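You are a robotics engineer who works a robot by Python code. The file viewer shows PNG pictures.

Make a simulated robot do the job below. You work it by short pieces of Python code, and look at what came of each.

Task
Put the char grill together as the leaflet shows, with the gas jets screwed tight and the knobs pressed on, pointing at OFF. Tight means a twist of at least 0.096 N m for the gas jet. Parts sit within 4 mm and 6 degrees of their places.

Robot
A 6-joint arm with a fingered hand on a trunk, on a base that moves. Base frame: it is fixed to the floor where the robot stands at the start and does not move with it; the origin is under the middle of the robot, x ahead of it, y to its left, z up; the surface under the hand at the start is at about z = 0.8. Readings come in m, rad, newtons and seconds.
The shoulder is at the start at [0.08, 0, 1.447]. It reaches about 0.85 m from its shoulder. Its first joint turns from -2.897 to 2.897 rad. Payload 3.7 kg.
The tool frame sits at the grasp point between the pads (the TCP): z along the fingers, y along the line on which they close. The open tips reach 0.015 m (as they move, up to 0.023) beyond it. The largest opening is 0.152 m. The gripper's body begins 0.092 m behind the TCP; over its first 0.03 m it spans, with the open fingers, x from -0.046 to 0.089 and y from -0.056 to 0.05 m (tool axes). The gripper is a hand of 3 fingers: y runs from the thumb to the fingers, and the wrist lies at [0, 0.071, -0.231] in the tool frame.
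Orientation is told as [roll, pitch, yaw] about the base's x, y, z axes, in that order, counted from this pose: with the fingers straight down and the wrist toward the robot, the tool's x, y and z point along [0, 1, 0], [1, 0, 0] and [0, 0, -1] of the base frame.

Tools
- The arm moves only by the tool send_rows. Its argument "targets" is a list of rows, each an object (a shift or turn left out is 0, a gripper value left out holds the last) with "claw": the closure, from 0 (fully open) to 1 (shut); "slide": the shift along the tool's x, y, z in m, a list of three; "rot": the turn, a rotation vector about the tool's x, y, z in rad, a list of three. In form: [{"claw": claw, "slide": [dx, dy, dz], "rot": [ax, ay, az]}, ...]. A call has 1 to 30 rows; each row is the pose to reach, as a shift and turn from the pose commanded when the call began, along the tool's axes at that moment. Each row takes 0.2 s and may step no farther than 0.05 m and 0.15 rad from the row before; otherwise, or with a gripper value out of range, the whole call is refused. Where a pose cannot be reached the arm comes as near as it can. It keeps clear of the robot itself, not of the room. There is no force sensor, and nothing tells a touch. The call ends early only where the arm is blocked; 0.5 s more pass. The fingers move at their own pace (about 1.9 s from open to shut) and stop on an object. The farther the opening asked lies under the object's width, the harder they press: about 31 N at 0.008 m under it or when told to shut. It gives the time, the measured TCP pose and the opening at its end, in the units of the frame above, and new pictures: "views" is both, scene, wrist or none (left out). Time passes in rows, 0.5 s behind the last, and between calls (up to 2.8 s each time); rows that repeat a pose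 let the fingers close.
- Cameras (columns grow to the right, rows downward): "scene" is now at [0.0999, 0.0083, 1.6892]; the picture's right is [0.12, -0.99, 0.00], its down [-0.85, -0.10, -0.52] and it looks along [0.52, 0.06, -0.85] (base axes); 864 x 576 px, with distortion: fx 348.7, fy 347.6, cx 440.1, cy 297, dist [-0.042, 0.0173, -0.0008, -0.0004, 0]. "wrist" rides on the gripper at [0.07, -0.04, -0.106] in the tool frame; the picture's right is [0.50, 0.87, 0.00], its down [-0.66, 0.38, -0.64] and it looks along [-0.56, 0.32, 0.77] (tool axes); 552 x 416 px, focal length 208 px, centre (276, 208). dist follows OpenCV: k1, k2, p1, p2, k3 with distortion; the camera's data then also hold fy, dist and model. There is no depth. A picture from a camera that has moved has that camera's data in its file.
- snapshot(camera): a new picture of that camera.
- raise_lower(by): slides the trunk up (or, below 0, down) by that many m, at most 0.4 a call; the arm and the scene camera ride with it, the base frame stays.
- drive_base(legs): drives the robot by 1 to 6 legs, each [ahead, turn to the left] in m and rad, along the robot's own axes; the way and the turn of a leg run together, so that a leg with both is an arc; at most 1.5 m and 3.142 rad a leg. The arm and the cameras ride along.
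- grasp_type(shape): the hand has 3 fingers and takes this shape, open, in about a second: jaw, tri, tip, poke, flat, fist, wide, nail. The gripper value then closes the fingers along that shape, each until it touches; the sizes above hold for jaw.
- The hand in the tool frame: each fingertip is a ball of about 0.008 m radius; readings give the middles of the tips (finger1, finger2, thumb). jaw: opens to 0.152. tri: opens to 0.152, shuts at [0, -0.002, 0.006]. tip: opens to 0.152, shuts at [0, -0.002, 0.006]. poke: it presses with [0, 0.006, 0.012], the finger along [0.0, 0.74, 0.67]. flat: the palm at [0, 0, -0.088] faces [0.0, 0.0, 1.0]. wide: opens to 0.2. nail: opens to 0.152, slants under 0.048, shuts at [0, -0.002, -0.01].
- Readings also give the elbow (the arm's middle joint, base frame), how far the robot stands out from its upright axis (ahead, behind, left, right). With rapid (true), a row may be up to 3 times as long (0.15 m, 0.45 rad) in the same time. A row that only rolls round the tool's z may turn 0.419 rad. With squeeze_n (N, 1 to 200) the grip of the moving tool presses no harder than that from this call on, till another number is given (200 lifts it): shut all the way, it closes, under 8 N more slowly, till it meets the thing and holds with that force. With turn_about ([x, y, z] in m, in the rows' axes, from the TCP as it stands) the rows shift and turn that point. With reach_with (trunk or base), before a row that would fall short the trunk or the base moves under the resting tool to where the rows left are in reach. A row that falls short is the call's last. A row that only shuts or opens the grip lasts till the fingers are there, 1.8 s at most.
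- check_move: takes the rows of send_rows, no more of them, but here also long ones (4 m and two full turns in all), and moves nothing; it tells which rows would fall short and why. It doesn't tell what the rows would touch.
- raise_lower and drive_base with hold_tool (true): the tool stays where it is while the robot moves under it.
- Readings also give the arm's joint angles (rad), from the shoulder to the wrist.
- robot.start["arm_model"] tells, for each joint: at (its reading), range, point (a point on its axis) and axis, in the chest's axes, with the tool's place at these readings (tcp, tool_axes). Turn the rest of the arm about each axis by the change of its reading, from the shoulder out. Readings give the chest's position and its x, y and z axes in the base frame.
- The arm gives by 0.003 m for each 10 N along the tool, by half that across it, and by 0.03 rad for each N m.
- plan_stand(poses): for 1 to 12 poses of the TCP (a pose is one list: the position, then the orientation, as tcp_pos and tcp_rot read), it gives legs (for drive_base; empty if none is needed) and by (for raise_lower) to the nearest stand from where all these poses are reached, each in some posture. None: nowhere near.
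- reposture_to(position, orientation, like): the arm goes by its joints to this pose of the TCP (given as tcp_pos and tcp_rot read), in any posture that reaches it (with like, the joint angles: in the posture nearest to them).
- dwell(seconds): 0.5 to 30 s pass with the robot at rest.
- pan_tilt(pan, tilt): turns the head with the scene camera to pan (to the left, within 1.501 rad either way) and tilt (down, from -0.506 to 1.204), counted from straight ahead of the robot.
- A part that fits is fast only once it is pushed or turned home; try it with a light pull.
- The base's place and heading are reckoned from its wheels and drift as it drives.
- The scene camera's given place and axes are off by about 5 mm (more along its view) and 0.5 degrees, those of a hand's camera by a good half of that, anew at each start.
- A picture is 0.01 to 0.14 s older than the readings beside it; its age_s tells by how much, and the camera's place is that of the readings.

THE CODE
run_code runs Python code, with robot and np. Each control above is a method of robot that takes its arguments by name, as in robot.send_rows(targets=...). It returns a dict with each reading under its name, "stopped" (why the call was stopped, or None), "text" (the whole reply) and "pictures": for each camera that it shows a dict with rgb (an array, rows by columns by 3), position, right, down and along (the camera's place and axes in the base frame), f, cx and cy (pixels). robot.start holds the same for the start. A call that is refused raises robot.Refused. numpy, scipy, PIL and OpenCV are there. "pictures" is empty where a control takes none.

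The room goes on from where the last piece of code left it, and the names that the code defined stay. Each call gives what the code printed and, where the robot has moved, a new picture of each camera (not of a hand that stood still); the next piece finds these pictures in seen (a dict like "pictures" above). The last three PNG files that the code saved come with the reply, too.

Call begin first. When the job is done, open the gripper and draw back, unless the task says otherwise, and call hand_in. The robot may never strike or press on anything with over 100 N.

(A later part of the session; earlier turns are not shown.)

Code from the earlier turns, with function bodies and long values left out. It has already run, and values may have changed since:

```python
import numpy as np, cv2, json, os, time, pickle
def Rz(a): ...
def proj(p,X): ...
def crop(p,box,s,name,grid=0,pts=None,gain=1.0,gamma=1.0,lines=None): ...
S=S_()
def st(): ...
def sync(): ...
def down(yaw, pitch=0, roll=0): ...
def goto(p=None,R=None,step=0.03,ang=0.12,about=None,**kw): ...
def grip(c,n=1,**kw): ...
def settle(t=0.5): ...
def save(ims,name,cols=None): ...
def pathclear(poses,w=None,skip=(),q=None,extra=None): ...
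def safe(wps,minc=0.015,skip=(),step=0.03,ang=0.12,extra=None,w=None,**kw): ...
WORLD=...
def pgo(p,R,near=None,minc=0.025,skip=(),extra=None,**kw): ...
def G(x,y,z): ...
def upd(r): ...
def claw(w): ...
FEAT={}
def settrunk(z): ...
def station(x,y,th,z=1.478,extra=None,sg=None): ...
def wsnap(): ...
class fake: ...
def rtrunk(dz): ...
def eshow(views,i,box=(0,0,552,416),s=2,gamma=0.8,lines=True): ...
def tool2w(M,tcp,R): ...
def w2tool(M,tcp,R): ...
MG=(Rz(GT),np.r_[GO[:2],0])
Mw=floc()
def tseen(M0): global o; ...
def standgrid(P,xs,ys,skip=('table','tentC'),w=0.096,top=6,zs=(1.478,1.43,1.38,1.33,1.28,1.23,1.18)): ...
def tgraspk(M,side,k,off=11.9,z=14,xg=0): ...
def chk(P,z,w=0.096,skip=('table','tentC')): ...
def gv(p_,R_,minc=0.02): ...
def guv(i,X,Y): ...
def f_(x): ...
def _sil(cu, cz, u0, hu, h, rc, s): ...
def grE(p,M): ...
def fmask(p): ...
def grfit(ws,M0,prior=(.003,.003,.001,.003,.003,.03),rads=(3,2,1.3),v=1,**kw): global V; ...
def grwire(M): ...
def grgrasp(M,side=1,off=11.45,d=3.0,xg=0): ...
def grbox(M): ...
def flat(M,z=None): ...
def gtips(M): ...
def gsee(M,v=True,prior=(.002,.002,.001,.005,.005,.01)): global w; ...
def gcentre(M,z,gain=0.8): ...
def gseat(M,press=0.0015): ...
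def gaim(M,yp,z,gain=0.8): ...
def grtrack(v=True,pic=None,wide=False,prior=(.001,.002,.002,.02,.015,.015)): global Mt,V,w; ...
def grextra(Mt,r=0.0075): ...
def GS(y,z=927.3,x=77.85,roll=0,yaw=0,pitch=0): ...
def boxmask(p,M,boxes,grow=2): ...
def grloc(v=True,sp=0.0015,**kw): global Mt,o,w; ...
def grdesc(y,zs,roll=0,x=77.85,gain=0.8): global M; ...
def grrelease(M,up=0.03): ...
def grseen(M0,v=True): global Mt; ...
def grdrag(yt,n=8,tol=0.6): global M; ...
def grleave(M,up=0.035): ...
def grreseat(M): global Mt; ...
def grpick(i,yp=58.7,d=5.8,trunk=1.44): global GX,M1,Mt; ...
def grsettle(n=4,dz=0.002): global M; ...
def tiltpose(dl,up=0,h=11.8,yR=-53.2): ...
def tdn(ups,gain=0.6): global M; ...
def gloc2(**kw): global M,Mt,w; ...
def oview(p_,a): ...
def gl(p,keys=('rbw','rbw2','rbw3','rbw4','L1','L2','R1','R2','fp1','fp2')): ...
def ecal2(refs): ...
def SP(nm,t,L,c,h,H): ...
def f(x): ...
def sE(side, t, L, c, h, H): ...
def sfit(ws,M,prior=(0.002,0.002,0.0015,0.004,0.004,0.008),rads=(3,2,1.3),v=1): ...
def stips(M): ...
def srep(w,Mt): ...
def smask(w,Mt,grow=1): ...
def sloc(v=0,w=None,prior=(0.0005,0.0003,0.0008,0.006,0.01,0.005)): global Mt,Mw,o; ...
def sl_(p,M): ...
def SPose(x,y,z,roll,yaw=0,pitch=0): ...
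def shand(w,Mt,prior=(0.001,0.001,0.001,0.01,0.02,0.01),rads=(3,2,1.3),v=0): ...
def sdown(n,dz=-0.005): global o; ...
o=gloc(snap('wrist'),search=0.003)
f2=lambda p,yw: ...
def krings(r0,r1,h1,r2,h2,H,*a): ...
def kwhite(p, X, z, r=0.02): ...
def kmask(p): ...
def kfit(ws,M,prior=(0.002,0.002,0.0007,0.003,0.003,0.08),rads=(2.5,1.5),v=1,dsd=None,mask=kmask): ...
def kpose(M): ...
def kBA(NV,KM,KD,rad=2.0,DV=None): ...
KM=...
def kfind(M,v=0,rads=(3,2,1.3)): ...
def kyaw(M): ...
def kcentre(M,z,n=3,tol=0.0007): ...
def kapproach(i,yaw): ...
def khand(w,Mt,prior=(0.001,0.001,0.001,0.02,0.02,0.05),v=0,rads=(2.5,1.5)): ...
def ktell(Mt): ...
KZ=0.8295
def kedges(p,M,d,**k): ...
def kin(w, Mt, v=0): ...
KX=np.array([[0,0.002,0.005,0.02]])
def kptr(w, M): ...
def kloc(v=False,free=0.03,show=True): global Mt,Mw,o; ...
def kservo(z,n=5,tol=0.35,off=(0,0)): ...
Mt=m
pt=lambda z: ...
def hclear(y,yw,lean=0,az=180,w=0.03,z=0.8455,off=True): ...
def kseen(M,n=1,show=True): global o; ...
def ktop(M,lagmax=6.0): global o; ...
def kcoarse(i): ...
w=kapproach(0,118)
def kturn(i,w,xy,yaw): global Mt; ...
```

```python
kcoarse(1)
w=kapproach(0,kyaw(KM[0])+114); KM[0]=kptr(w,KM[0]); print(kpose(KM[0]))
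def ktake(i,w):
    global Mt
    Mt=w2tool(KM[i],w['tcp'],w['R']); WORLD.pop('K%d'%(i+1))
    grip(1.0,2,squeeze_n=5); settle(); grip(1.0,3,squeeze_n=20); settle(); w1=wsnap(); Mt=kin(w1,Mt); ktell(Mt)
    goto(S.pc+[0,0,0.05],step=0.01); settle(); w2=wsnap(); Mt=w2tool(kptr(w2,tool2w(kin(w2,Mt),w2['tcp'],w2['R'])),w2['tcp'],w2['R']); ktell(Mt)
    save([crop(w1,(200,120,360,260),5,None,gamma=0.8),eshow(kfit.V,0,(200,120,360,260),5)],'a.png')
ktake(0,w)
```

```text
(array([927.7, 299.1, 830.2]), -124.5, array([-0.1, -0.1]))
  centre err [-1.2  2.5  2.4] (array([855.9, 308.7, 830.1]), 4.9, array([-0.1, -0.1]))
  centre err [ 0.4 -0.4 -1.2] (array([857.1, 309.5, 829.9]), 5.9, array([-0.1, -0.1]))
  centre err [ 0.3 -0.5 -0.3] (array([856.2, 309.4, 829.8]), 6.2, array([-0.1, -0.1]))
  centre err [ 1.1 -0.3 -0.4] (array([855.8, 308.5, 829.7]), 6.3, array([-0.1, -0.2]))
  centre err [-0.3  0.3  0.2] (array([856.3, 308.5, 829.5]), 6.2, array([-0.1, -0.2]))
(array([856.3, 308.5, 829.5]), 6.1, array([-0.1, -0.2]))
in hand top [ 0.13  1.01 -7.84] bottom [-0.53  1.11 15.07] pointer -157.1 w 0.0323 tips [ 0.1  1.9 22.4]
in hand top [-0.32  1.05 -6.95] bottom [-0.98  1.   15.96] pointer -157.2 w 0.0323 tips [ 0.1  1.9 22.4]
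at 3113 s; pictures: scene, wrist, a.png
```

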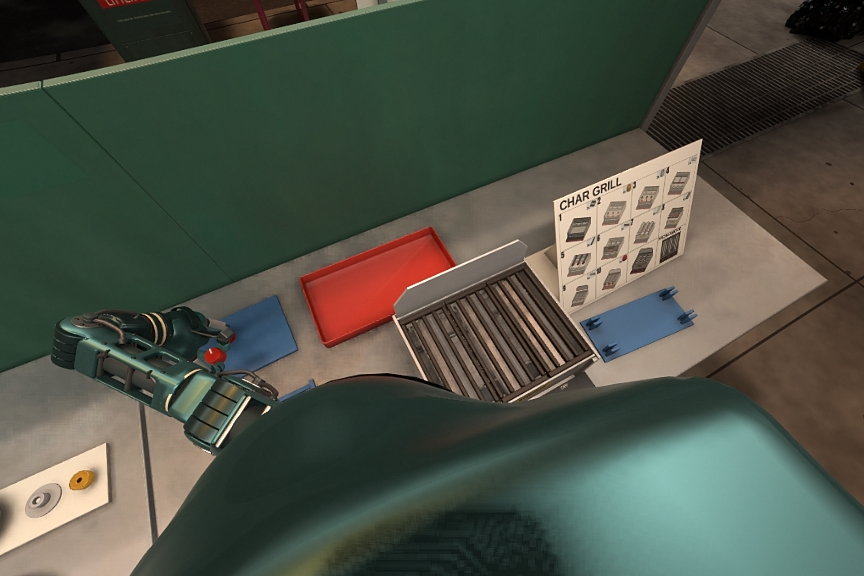

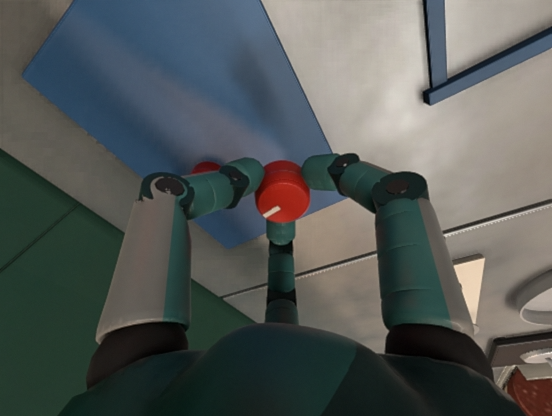

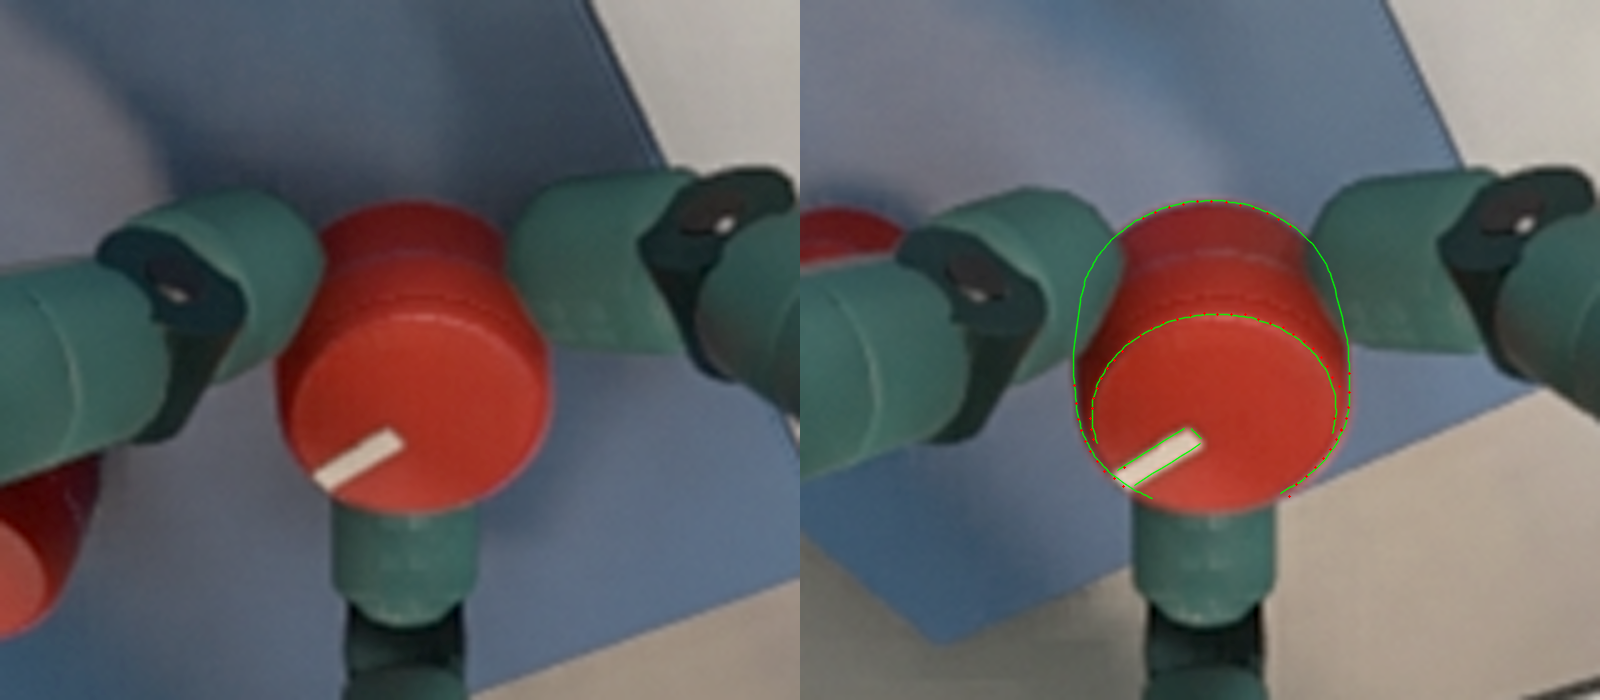

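```python
safe([([0.82,0.28,0.95],down(140))],extra=KX)
station(-0.02,-0.16,-0.05,extra=KX,sg=-1)
pgo(G(-0.11,-0.1019,0.985),down(113),minc=0.02,extra=KX); settrunk(1.455)
w=wsnap(); M=tool2w(kin(w,Mt),w['tcp'],w['R']); M=kfit([w],M,prior=(0.0005,0.0005,0.002,0.05,0.05,0.05),v=0); Mt=w2tool(kptr(w,M),w['tcp'],w['R']); ktell(Mt); print(np.degrees(Mt[0][:2,2])); st()
KY=-101.85
for yw in (110,111,112,113,114):
    Rk=down(yw); print(yw,pathclear([(pt(0.8465),Rk)],skip=('gstem','gpanel')),pathclear([(pt(0.8465),Rk)],skip=('gstem','gpanel'),w=0.04))
save([eshow(kfit.V,0,(200,120,360,260),5)],'a.png')
```

```text
[[-0.08, 0.0], [0.0, 0.709], [-0.34, 0.0], [0.0, -0.741]] (np.float64(0.07558783364079762), 'legL')
reloc: 1134 of 1256, median 0.27 px, base shift [ 3.  -5.9] turn -0.0025
t 3130.3 p [0.3025 0.2279 1.2705] rpy [-0.908   0.228  -2.9754] w 0.0319 q [-0.904  0.304  0.     2.464 -0.003 -1.518 -2.199] chest [-0.0192 -0.1641  1.4772] base [-0.0192 -0.1641 -0.0448]
in hand top [-0.02  0.4  -8.15] bottom [-0.59 -0.32 14.76] pointer -156.1 w 0.0317 tips [ 0.1  1.9 22.4]
[1.4257 1.8092]
t 3136.7 p [ 0.3864 -0.2933  0.9656] rpy [0.001  0.     1.9716] w 0.0317 q [ 0.154  0.052  0.     1.951 -0.559 -1.564 -2.295] chest [-0.0188 -0.1639  1.4582] base [-0.0188 -0.1639 -0.0448]
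110 (0.0016, 'gfront', 0.45) (-0.0, 'gfront', 0.45)
111 (0.0023, 'gfront', 0.44) (0.0008, 'gfront', 0.44)
112 (0.0031, 'gfront', 0.44) (0.0016, 'gfront', 0.44)
113 (0.0039, 'gfront', 0.44) (0.0024, 'gfront', 0.44)
114 (0.0032, 'gR', 0.43) (0.0017, 'gR', 0.43)
at 3137 s; pictures: scene, wrist, a.png
```

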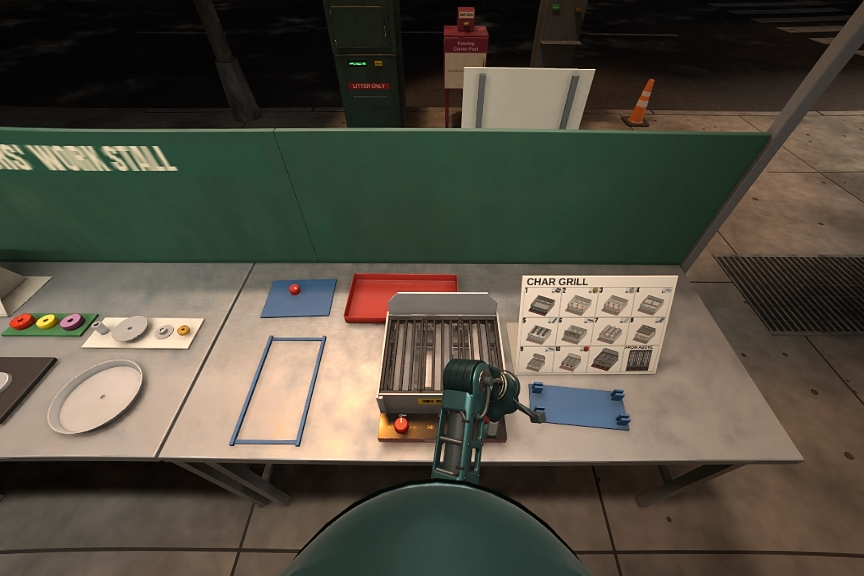

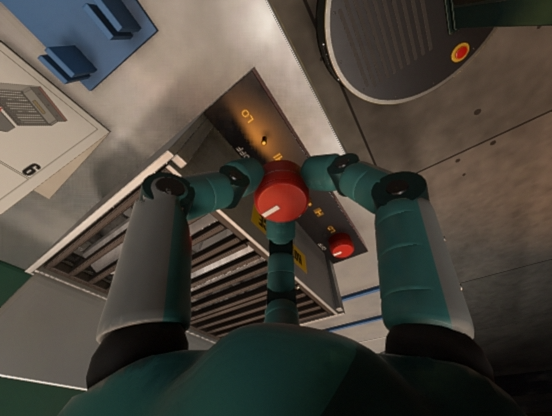

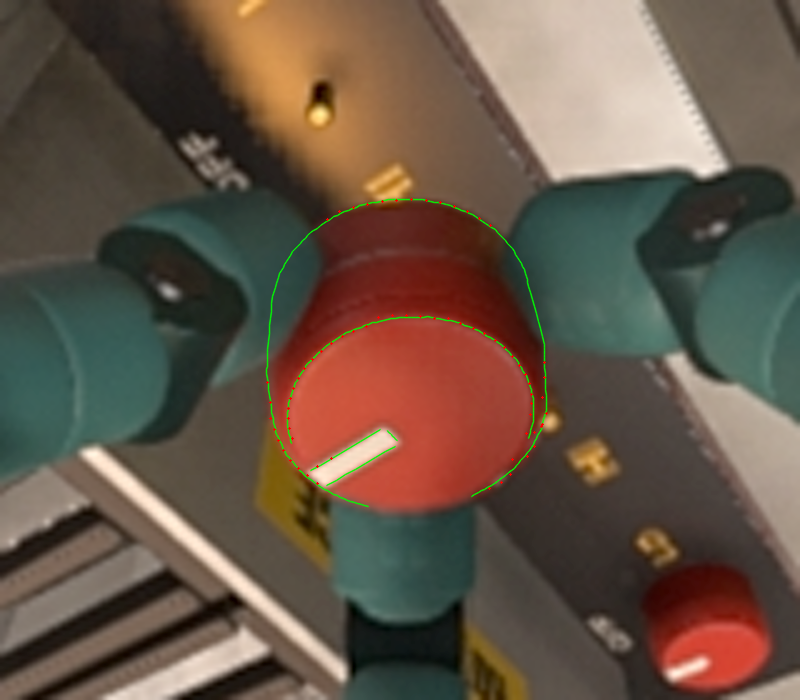

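```python
Rk=down(112.3); KSKIP=('kL','HIL')
safe([(pt(0.93)-MG[0]@[0.008,0,0],Rk),(pt(0.905)-MG[0]@[0.003,0,0],Rk),(pt(0.872)-MG[0]@[0.002,0,0],Rk)],minc=0.002,step=0.015); settle(); b=kloc(v=True)
save([crop(o,(200,80,400,300),4,None,gamma=0.8,pts=proj(o,[FEAT[k] for k in FEAT])),eshow(kfit.V,0,(230,140,340,250),7)],'a.png')
```

```text
gloc ['kM', 'OFFM', 'HIM', 'LOM', 'LOR'] med 0.07 shift [ 0.  -0.2  0.1  0.3 -0.1 -0.8] sd [0.2  0.23 0.34]
bottom [ -1.34   3.29 872.08] lean [-1.6  1.4] ptr 1.9 | hand [-0.5  0.8 -7. ] tcp z 888.0 lag [-0.1  2.7  0.7] w 0.0315 5 sd [0.2  0.23]
at 3139 s; pictures: scene, wrist, a.png
```

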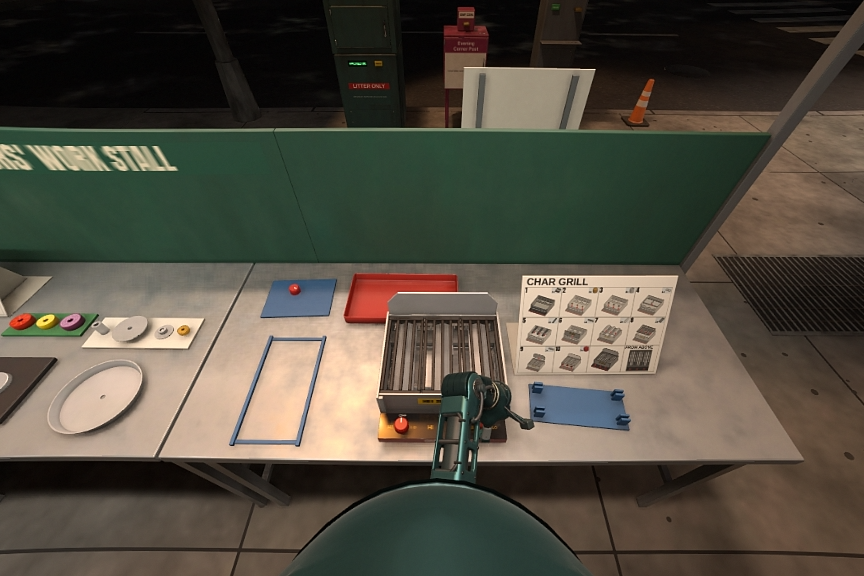

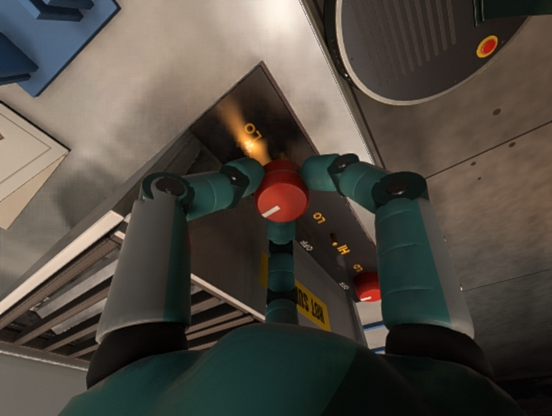

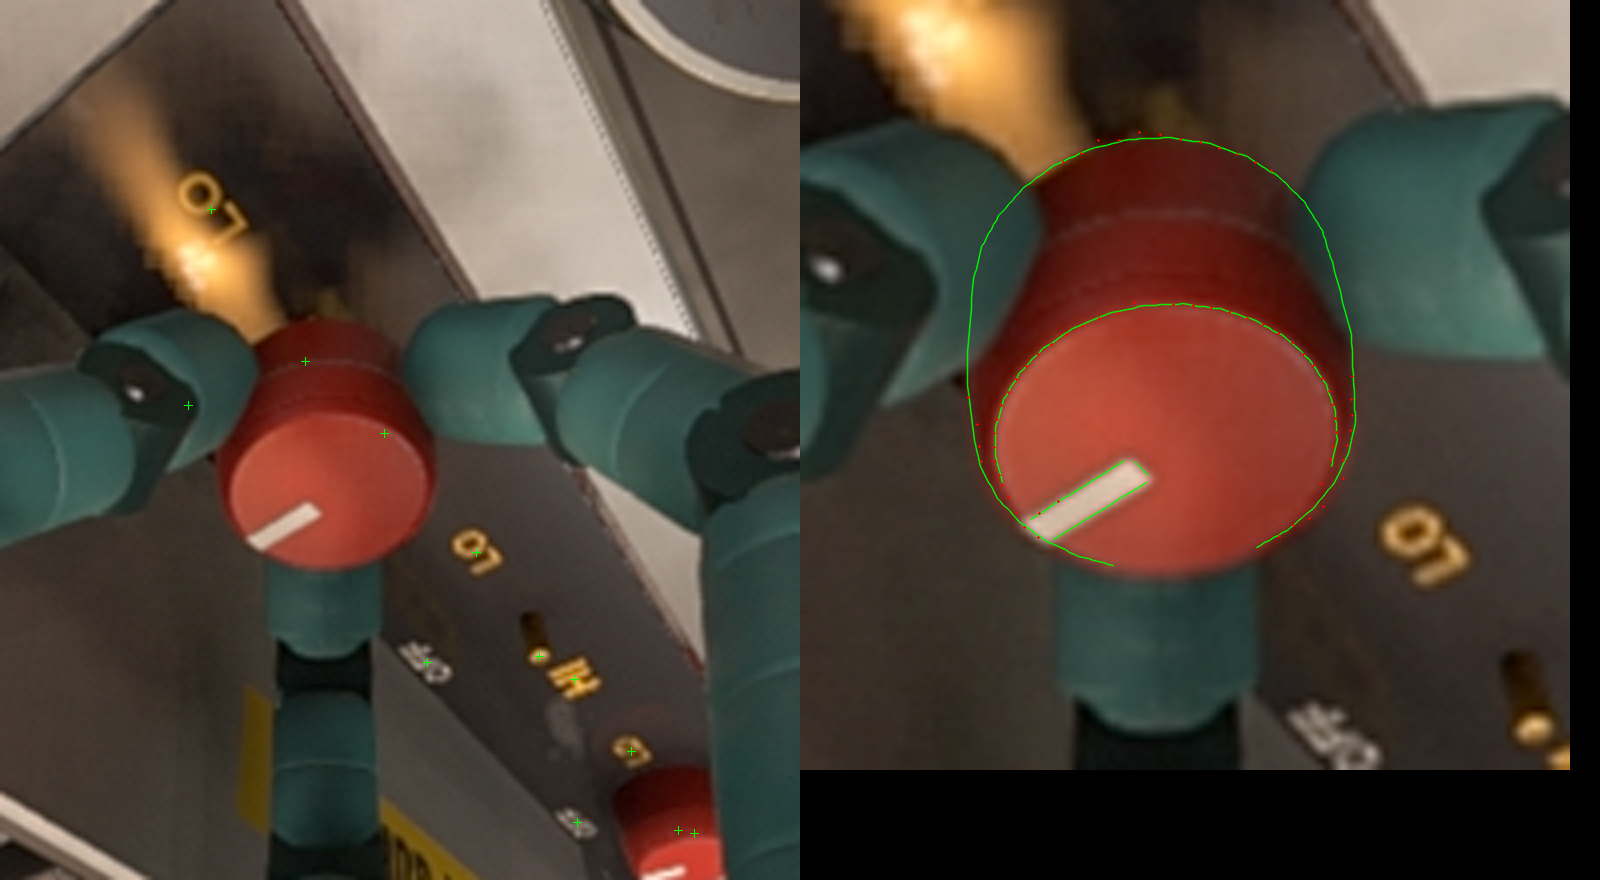

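```python
goto(S.pc+MG[0]@[0.001,-0.003,-0.008],down(111.7),step=0.005); settle()
b=kservo(859.9,n=10,tol=0.5)
if np.hypot(b[0]+90.6,b[1]-KY)<0.6:
    t0=o['tcp'][2]; cmd=0
    for i in range(3):
        rtrunk(-0.0025); cmd+=2.5; b=kloc(); lag=cmd-(t0-o['tcp'][2])*1000; print('   lag %.1f'%lag)
        if lag>1.5: break
save([crop(o,(200,100,360,260),5,None,gamma=0.8)],'a.png')
```

```text
bottom [ -1.51  -0.06 863.3 ] lean [-1.4  1.4] ptr 1.5 | hand [-0.4  0.8 -7.1] tcp z 879.1 lag [-0.1  1.2 -0.5] w 0.0315 5 sd [0.2  0.23]
bottom [  0.1   -0.44 861.1 ] lean [-1.7  1.8] ptr 1.2 | hand [-0.2  0.7 -7.4] tcp z 876.6 lag [-1.2  2.   0.3] w 0.0321 5 sd [0.2  0.23]
bottom [  0.32  -1.72 859.7 ] lean [-2.2  2.6] ptr 0.8 | hand [-0.4  0.7 -7.1] tcp z 875.4 lag [-2.   0.3  1.3] w 0.0321 5 sd [0.2  0.23]
bottom [  0.85  -0.27 859.24] lean [-2.8  2.9] ptr 0.7 | hand [-0.6  0.8 -6.7] tcp z 875.4 lag [-0.4  0.1  1.4] w 0.0322 5 sd [0.2  0.23]
bottom [  0.83  -0.15 858.9 ] lean [-2.4  2.8] ptr 0.8 | hand [-0.7  0.9 -6.4] tcp z 875.4 lag [ 0.2 -0.1  0.8] w 0.0317 5 sd [0.2  0.23]
bottom [ -0.39   0.03 858.47] lean [-2.8  3. ] ptr 0.7 | hand [-0.7  0.8 -6.4] tcp z 874.9 lag [-1.   0.7 -0.4] w 0.0317 4 sd [0.21 0.23]
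bottom [ -0.3   -0.04 859.77] lean [-2.7  2.9] ptr 0.8 | hand [-0.7  0.8 -6.5] tcp z 876.1 lag [-1.2  0.8 -1.3] w 0.0317 5 sd [0.2  0.23]
bottom [ -0.32  -0.33 858.02] lean [-2.6  3. ] ptr 0.8 | hand [-0.7  0.8 -6.5] tcp z 874.4 lag [-0.4 -1.4  0.6] w 0.0317 5 sd [0.2  0.23]
   lag 0.8
bottom [ -0.56  -0.36 855.89] lean [-2.3  2.3] ptr 1.1 | hand [-0.4  0.6 -7.3] tcp z 871.4 lag [-0.  -0.4 -0.4] w 0.0317 5 sd [0.2  0.23]
   lag 0.3
bottom [ -0.05  -0.22 853.75] lean [-2.5  2.1] ptr 1.2 | hand [-0.4  0.4 -7.5] tcp z 869.2 lag [-0.6  0.8 -1. ] w 0.0317 5 sd [0.19 0.23]
   lag 0.5
at 3153 s; pictures: scene, wrist, a.png
```

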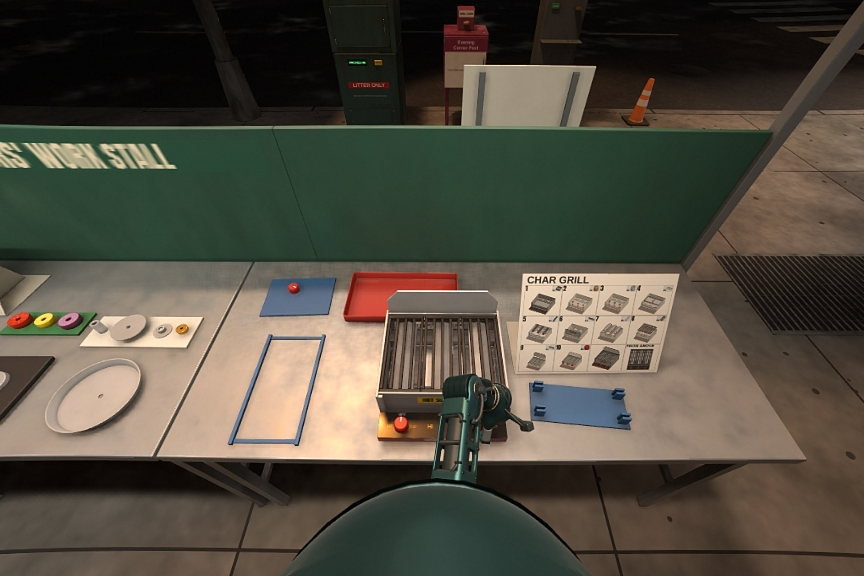

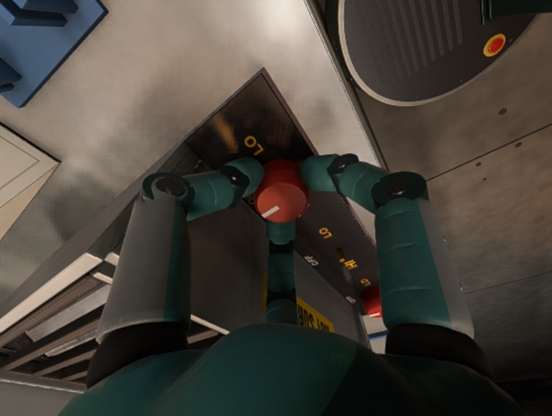

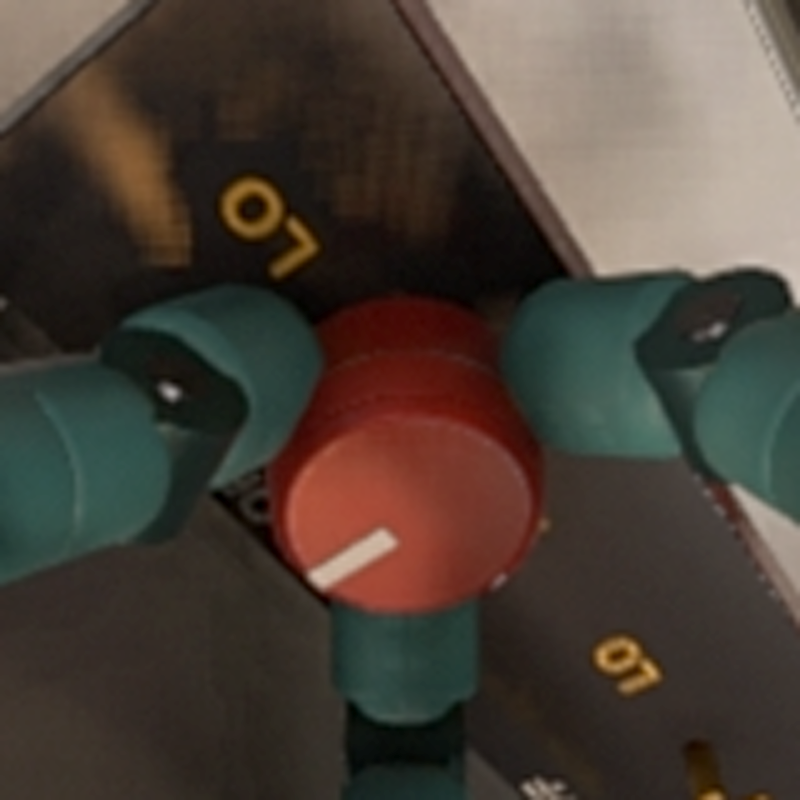

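```python
for i in range(8):
    rtrunk(-0.002); cmd+=2; b=kloc(); lag=cmd-(t0-o['tcp'][2])*1000; print('   lag %.1f top %.1f'%(lag,Mw[1][2]*1000))
    if lag>4.0 or Mt[1][2]<-0.0115: break
save([eshow(kfit.V,0,(200,100,360,260),5)],'a.png')
```

```text
bottom [  0.01  -0.71 852.57] lean [-2.5  1.7] ptr 0.8 | hand [-0.3 -0.  -8.1] tcp z 867.4 lag [0.2 1.5 0.9] w 0.0325 5 sd [0.19 0.23]
   lag 0.7 top 875.5
bottom [ -1.05  -0.85 851.83] lean [-1.5  0.5] ptr 1.5 | hand [ 0.5 -0.3 -9.6] tcp z 865.2 lag [ 0.3 -0.7 -0.7] w 0.0325 5 sd [0.19 0.23]
   lag 0.5 top 874.7
bottom [ -0.43  -0.56 849.25] lean [-1.8  0.6] ptr 1.3 | hand [ 0.  -0.3 -8.9] tcp z 863.3 lag [-0.5 -0.5 -0.7] w 0.0325 5 sd [0.19 0.22]
   lag 0.6 top 872.2
bottom [ -0.79  -0.91 848.5 ] lean [-2.8 -0. ] ptr 0.5 | hand [ 0.8 -0.4 -9.9] tcp z 861.5 lag [0.3 0.6 0.6] w 0.0325 4 sd [0.36 0.58]
   lag 0.9 top 871.4
bottom [ -0.52  -1.   847.74] lean [-2.1 -0.5] ptr 0.2 | hand [  0.8  -0.6 -10.1] tcp z 860.6 lag [0.7 0.1 1.8] w 0.0324 5 sd [0.19 0.23]
   lag 1.9 top 870.6
bottom [ -0.48  -0.68 847.39] lean [-1.7 -0.8] ptr 0.3 | hand [  0.6  -0.7 -10.1] tcp z 860.2 lag [0.7 0.2 3.6] w 0.0327 5 sd [0.19 0.22]
   lag 3.6 top 870.3
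bottom [ -0.02  -0.55 846.39] lean [-0.7  0.3] ptr 0.8 | hand [-0.2 -0.3 -9.5] tcp z 859.8 lag [0.7 0.2 5.3] w 0.0329 5 sd [0.19 0.22]
   lag 5.2 top 869.3
at 3162 s; pictures: scene, wrist, a.png
```

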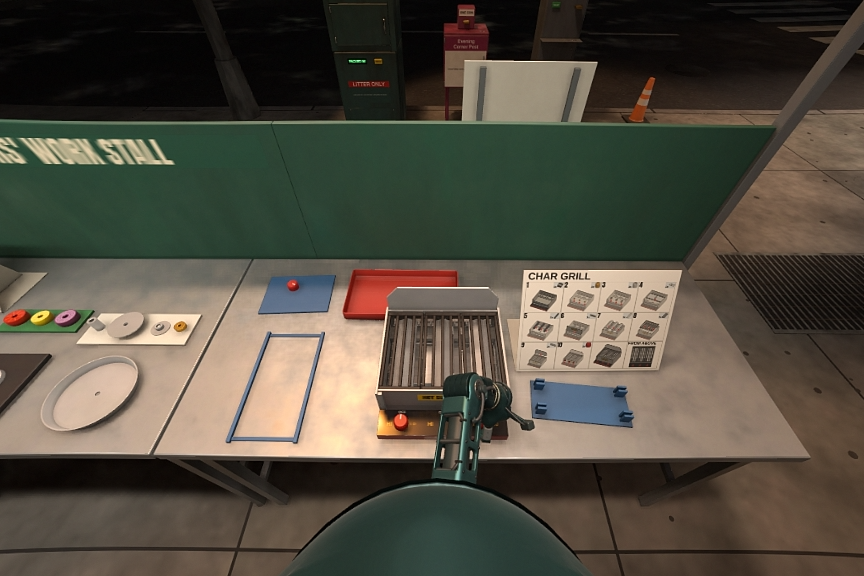

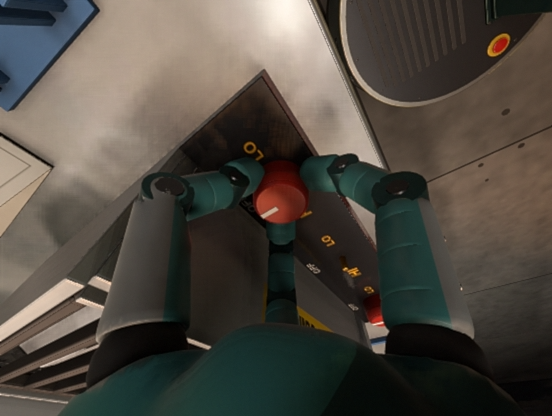

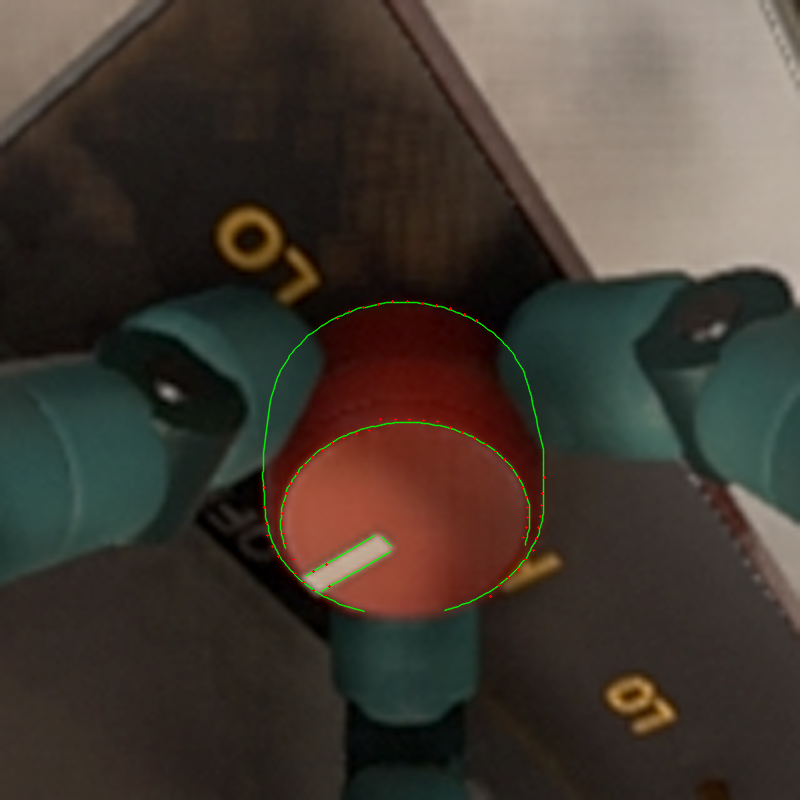

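```python
for dz in (0.005,0.0012,0.001,0.0008):
    rtrunk(dz); cmd-=dz*1000; b=kloc(); lag=cmd-(t0-o['tcp'][2])*1000; print('   lag %.1f top %.1f'%(lag,Mw[1][2]*1000))
    if lag<-1.7: break
```

```text
trunk short -0.0015000000000000568
bottom [ -0.01  -0.04 846.  ] lean [-0.9  0.2] ptr 1.1 | hand [-0.2 -0.3 -9.1] tcp z 859.8 lag [0. 0. 0.] w 0.0329 4 sd [0.35 0.58]
   lag 0.2 top 868.9
bottom [  0.11   0.04 845.92] lean [-1.   0.3] ptr 0.9 | hand [-0.2 -0.4 -8.8] tcp z 860.0 lag [ 0.   0.1 -1. ] w 0.033 4 sd [0.35 0.58]
   lag -0.8 top 868.8
bottom [  0.42  -0.04 845.53] lean [-1.   0.4] ptr 0.9 | hand [-0.3 -0.4 -8.4] tcp z 860.0 lag [-0.1  0.2 -1.9] w 0.0329 4 sd [0.35 0.58]
   lag -1.8 top 868.4
at 3166 s; pictures: scene, wrist
```

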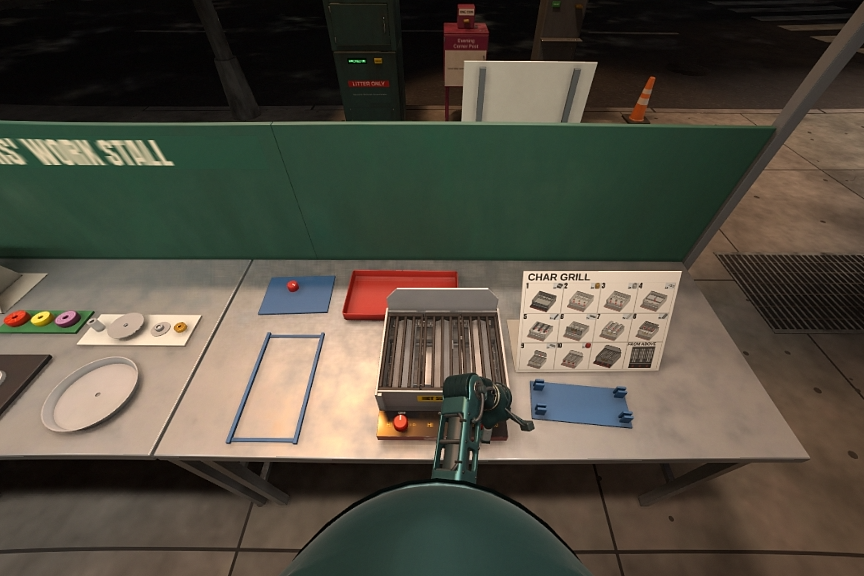

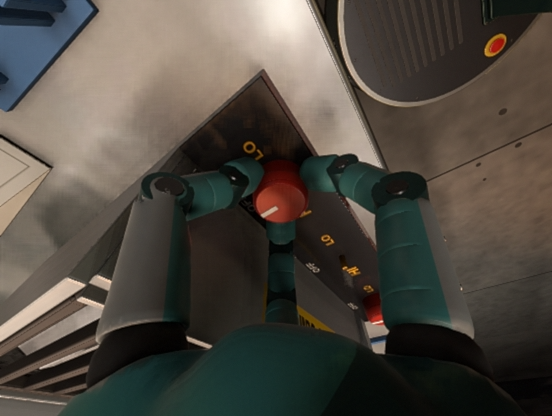

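```python
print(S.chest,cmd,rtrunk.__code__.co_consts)
r=robot.raise_lower(by=0.0005); upd(r); print(r['text']); cmd-=0.5
b=kloc()
```

```text
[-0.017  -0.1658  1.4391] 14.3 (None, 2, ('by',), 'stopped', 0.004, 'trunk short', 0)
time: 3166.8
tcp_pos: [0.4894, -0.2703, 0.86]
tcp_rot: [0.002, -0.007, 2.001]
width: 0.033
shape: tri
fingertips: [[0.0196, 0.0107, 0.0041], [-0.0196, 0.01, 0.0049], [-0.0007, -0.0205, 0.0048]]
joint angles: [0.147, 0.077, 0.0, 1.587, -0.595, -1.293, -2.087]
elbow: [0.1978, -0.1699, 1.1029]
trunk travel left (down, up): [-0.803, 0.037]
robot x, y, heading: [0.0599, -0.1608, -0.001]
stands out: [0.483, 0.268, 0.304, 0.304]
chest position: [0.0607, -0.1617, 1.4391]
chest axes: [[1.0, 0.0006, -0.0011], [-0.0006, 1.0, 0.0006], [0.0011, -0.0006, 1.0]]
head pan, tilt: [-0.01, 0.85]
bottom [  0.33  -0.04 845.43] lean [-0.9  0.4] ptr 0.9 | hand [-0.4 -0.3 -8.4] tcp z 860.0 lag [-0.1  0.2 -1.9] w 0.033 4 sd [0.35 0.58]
at 3167 s; pictures: scene, wrist
```

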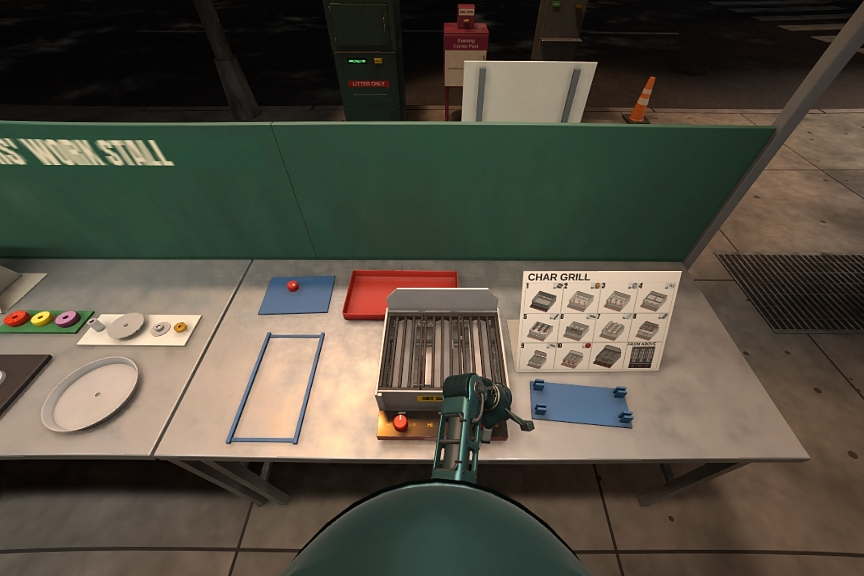

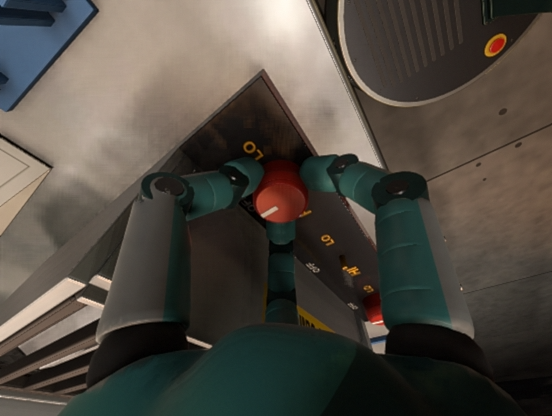

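```python
z0=S.p[2]
grip(1.0,2,squeeze_n=2); grip(claw(0.040),4); grip(claw(0.040),1,squeeze_n=200); settle(); print(S.w,'sprang',np.round((S.p[2]-z0)*1000,1),S.chest); sync()
KSKIP=('kL','HIL','kR')
MkR=kseen(Mw)
rtrunk(0.018); MkR=kseen(MkR)
MkR,pic=ktop(MkR)
save([crop(pic,(200,80,360,240),5,None,gamma=0.8),eshow(kfit.V,0,(200,80,360,240),5)],'a.png')
```

```text
0.0394 sprang 2.1 [-0.0196 -0.164   1.4387]
top [ -91.  -102.2  869.1] lean [-0.8 -0. ] ptr 1.1 ['kM', 'OFFM', 'HIM', 'LOM']
top [ -91.2 -102.6  869.8] lean [-0.  -0.2] ptr 1.3 ['kM', 'OFFM', 'HIM', 'LOM']
tips [[5.7, 4.6, 4.3], [-5.8, 4.5, 5.9], [0.1, -4.7, 6.2]] err [ 2.9 -2.2 -1.1]
  tcp [ -90.6 -103.9  885.2] lag 0.5 tips z [4.3 5.9 6.2] w 0.0
  tcp [ -90.5 -104.   885. ] lag 2.3 tips z [5.3 5.9 6.2] w 0.0
  tcp [ -90.5 -104.5  885.4] lag 4.8 tips z [5.3 5.9 6.2] w 0.0
  tcp [ -90.3 -104.4  884.9] lag 6.3 tips z [4.9 5.9 6.2] w 0.0
top [ -91.3 -102.4  869.7] lean [ 0.3 -0.5] ptr 1.6 ['kM', 'OFFM', 'HIM', 'LOM']
at 3184 s; pictures: scene, wrist, a.png
```

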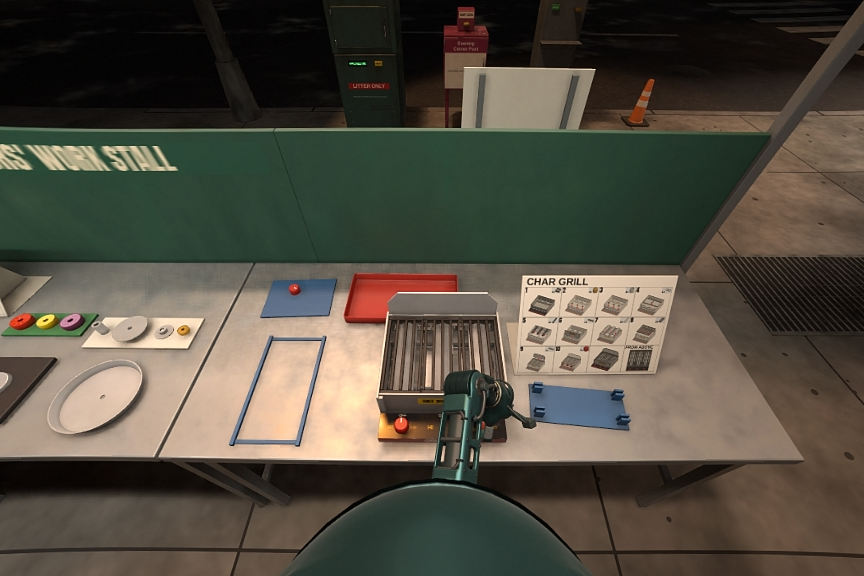

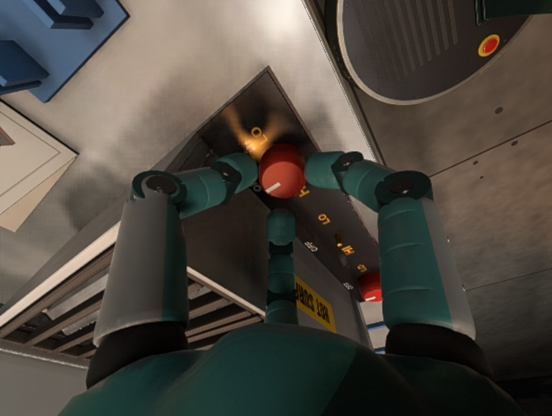

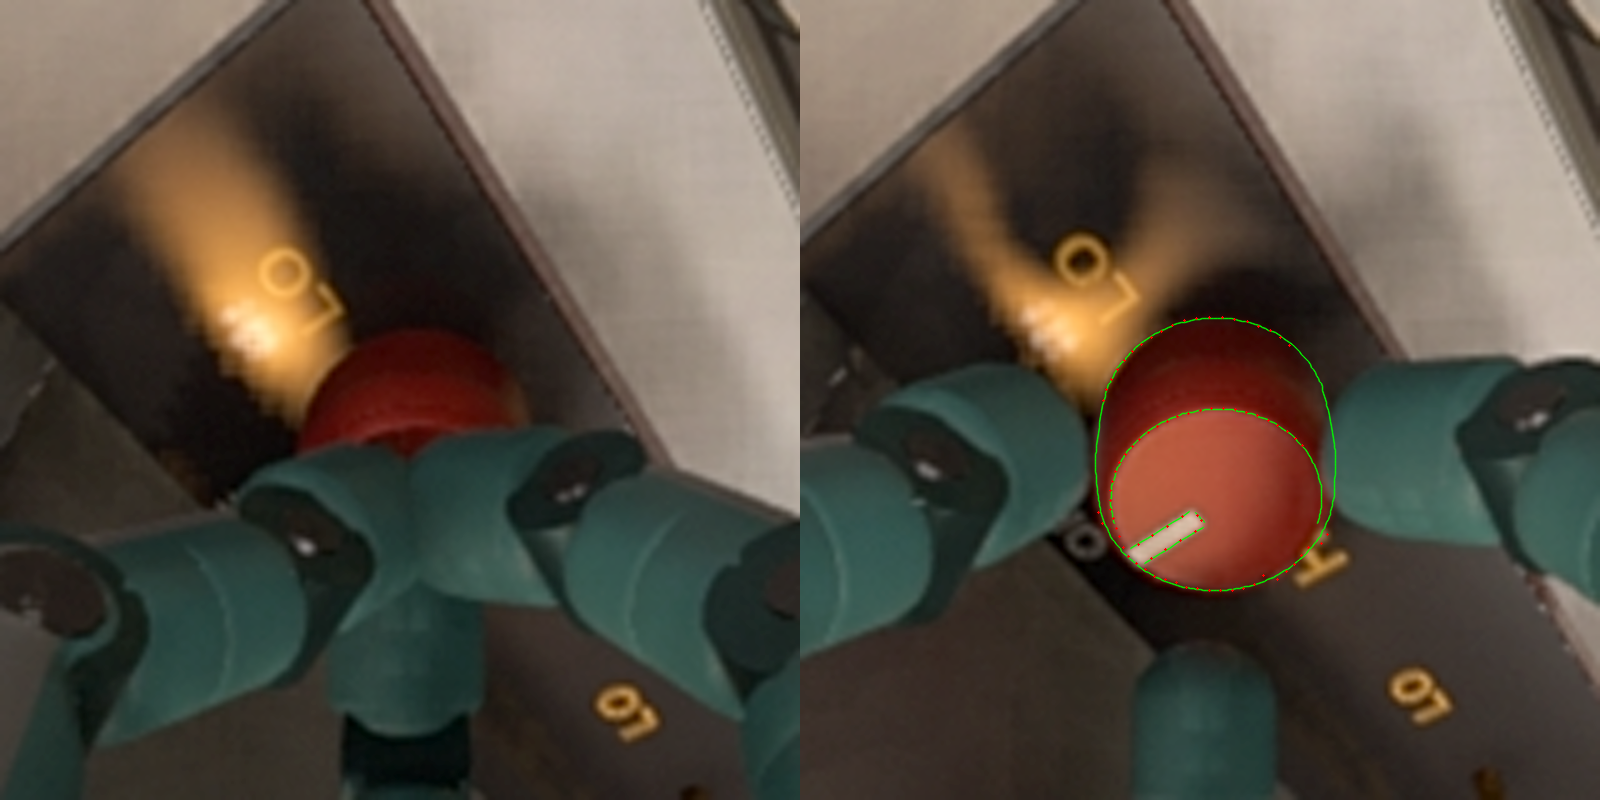

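```python
WORLD['gkR']=(G(-0.0906,-0.10185,0.857),np.array([0.018,0.018,0.0125]),MG[0])
safe([(S.pc+MG[0]@[-0.004,0,0.03],None),(G(-0.125,-0.09,0.985),None)],minc=0.002,step=0.015)
station(0.33,0.05,-0.05,z=1.478,extra=None,sg=1)
print(S.base)
for z in (1.33,1.30,1.27,1.24):
    with fake(*S.base,z): print(z,[f2(np.r_[KM[1][1][:2],zz],yw) for yw in (-90,-80) for zz in (0.824,0.875)],[f2([0.86,0.215,0.824],yw) for yw in (-145,-140,-65,-60)])
```

```text
[[0.0, 0.727], [0.347, 0.0], [0.0, -0.732], [0.08, 0.0]] (np.float64(0.0724390964834777), 'table')
reloc: 680 of 803, median 0.46 px, base shift [-7.4  3.1] turn -0.0018
t 3205.0 p [0.7812 0.3269 1.267 ] rpy [ 0.907   0.226  -1.6233] w 0.0359 q [-0.899  0.305  0.     2.44  -0.003 -1.497  2.201] chest [0.3341 0.0411 1.4769] base [ 0.3341  0.0411 -0.0645]
[ 0.3341  0.0411 -0.0645]
1.33 [(-1.0, 0.59), (0.64, 0.68), (-1.0, -0.1), (0.41, 0.45)] [(0.14, 1.48), (0.25, 1.47), (0.26, 1.02), (0.22, 0.97)]
1.3 [(0.49, 0.52), (0.57, 0.82), (-1.0, 0.33), (0.52, 0.67)] [(0.12, 1.57), (0.22, 1.56), (0.17, 1.14), (0.13, 1.09)]
1.27 [(0.64, 0.72), (0.48, 0.92), (0.5, 0.54), (0.42, 0.79)] [(0.1, 1.65), (0.2, 1.64), (0.09, 1.23), (0.05, 1.19)]
1.24 [(0.54, 0.85), (0.41, 0.99), (0.49, 0.71), (0.35, 0.88)] [(0.09, 1.71), (0.17, 1.7), (0.02, 1.31), (-0.02, 1.27)]
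at 3205 s; pictures: scene, wrist
```

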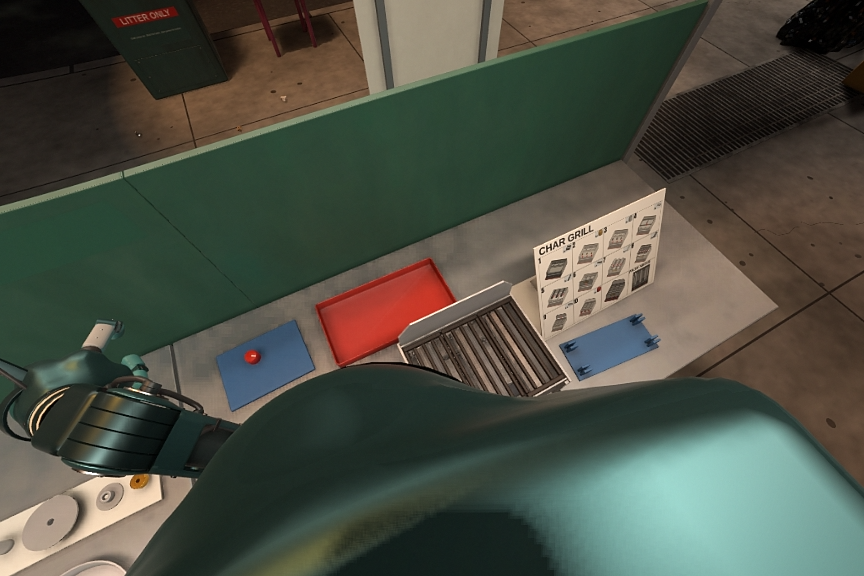

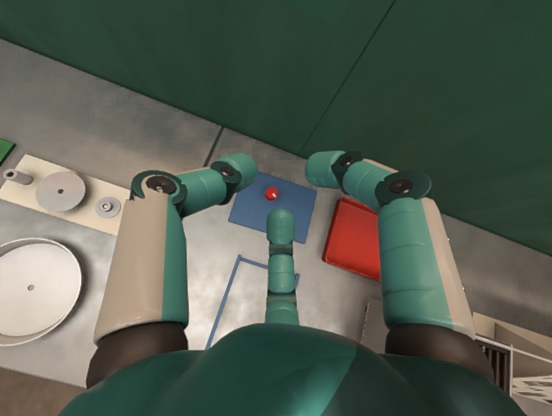

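```python
grip(claw(0.049),2)
pgo([0.88,0.27,1.09],down(-105)); settrunk(1.27)
safe([(np.r_[KM[1][1][:2],0.875],down(-82))]); settle(); kcoarse(1)
w=kapproach(1,-82); st()
with fake(*S.base,1.27): print([f2([0.885,0.225,zz],-142) for zz in (0.824,0.865)])
with fake(*S.base,1.30): print([f2([0.885,0.225,zz],-66) for zz in (0.824,0.875)])
save([eshow(kfit.V,0,(200,120,360,260),5)],'a.png')
```

```text
(array([925.5, 298.3, 828.7]), -124.6, array([-0., -0.]))
  centre err [0.1 2.  0.9] (array([926. , 299.8, 829.3]), -124.7, array([-0.1, -0. ]))
  centre err [ 0.  -0.4 -0.4] (array([926. , 299.1, 829.8]), -124.6, array([-0., -0.]))
  centre err [ 1.2 -0.8 -1.4] (array([927.4, 298.8, 829.5]), -124.5, array([-0.1, -0.1]))
  centre err [-0.5  0.3  0.5] (array([926.1, 299.4, 829.2]), -124.4, array([-0., -0.]))
t 3219.3 p [0.9267 0.2994 0.824 ] rpy [ 0.003  -0.003  -1.4333] w 0.0491 q [-0.417  0.937  0.     0.606  0.686 -1.408  1.717] chest [0.3338 0.0405 1.2706] base [ 0.3338  0.0405 -0.0645]
[(0.17, 1.51), (0.14, 1.6)]
[(0.26, 0.94), (0.12, 1.11)]
at 3219 s; pictures: scene, wrist, a.png
```

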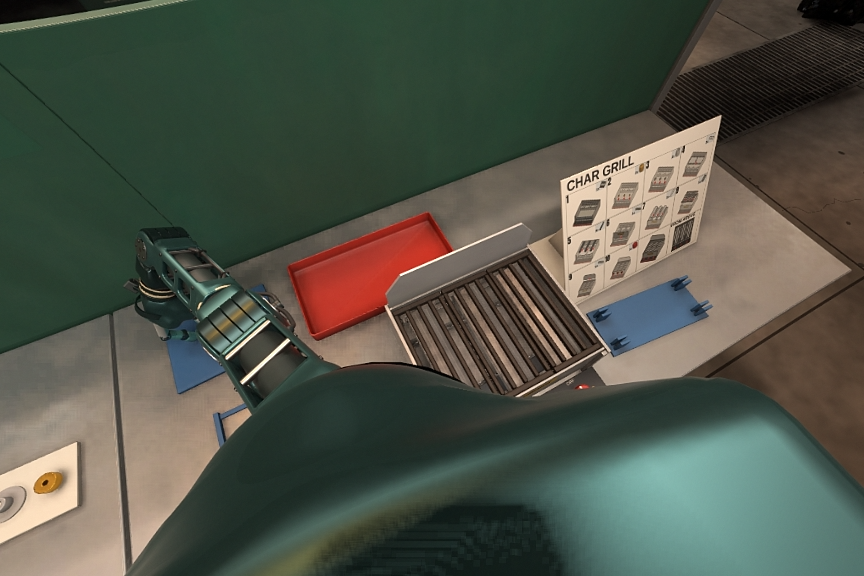

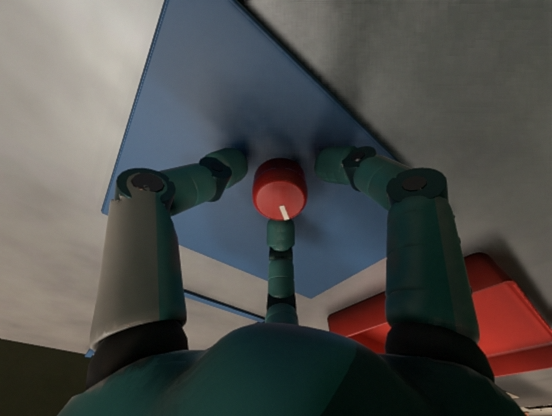

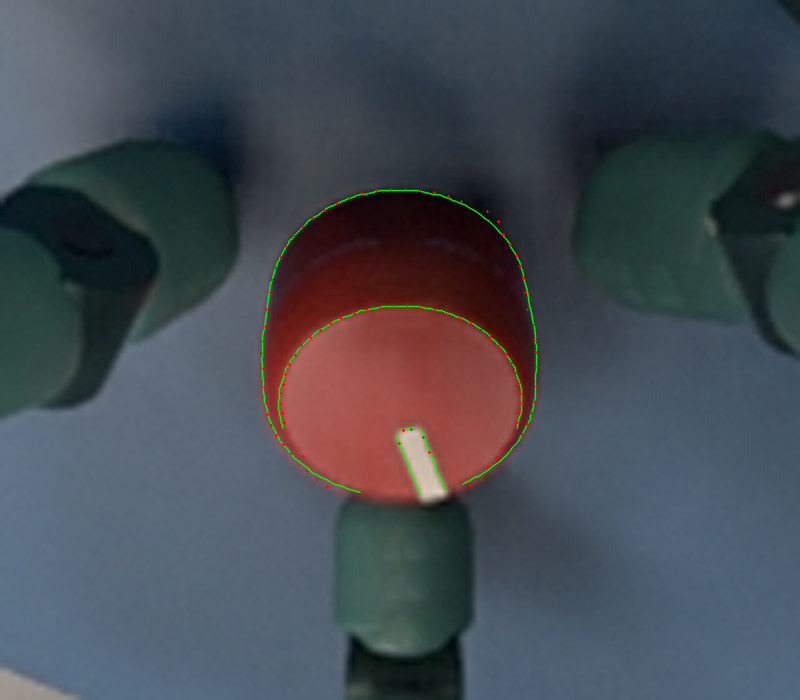

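```python
kturn(1,w,(0.89,0.235),-142)
save([eshow(kfit.V,0,(200,80,360,220),5)],'a.png'); print(f2(np.r_[KM[1][1][:2],0.87],kyaw(KM[1])+118.5))
```

```text
in hand top [-0.81  0.91 -5.27] bottom [-0.54  1.21 17.65] pointer 131.8 w 0.0304 tips [-0.5  0.2 22.8]
in hand top [-0.36  0.83 -5.92] bottom [-0.04  1.31 16.99] pointer 132.7 w 0.0304 tips [-0.5  0.2 22.8]
down -0.009980652221836861
(array([889.8, 232.3, 830. ]), 175.1, array([0.5, 1.1])) [-0.3 -2.5  2.5]
(array([889.1, 232.4, 829.6]), 175.4, array([-0.,  0.]))
(0.13, 1.09)
at 3234 s; pictures: scene, wrist, a.png
```

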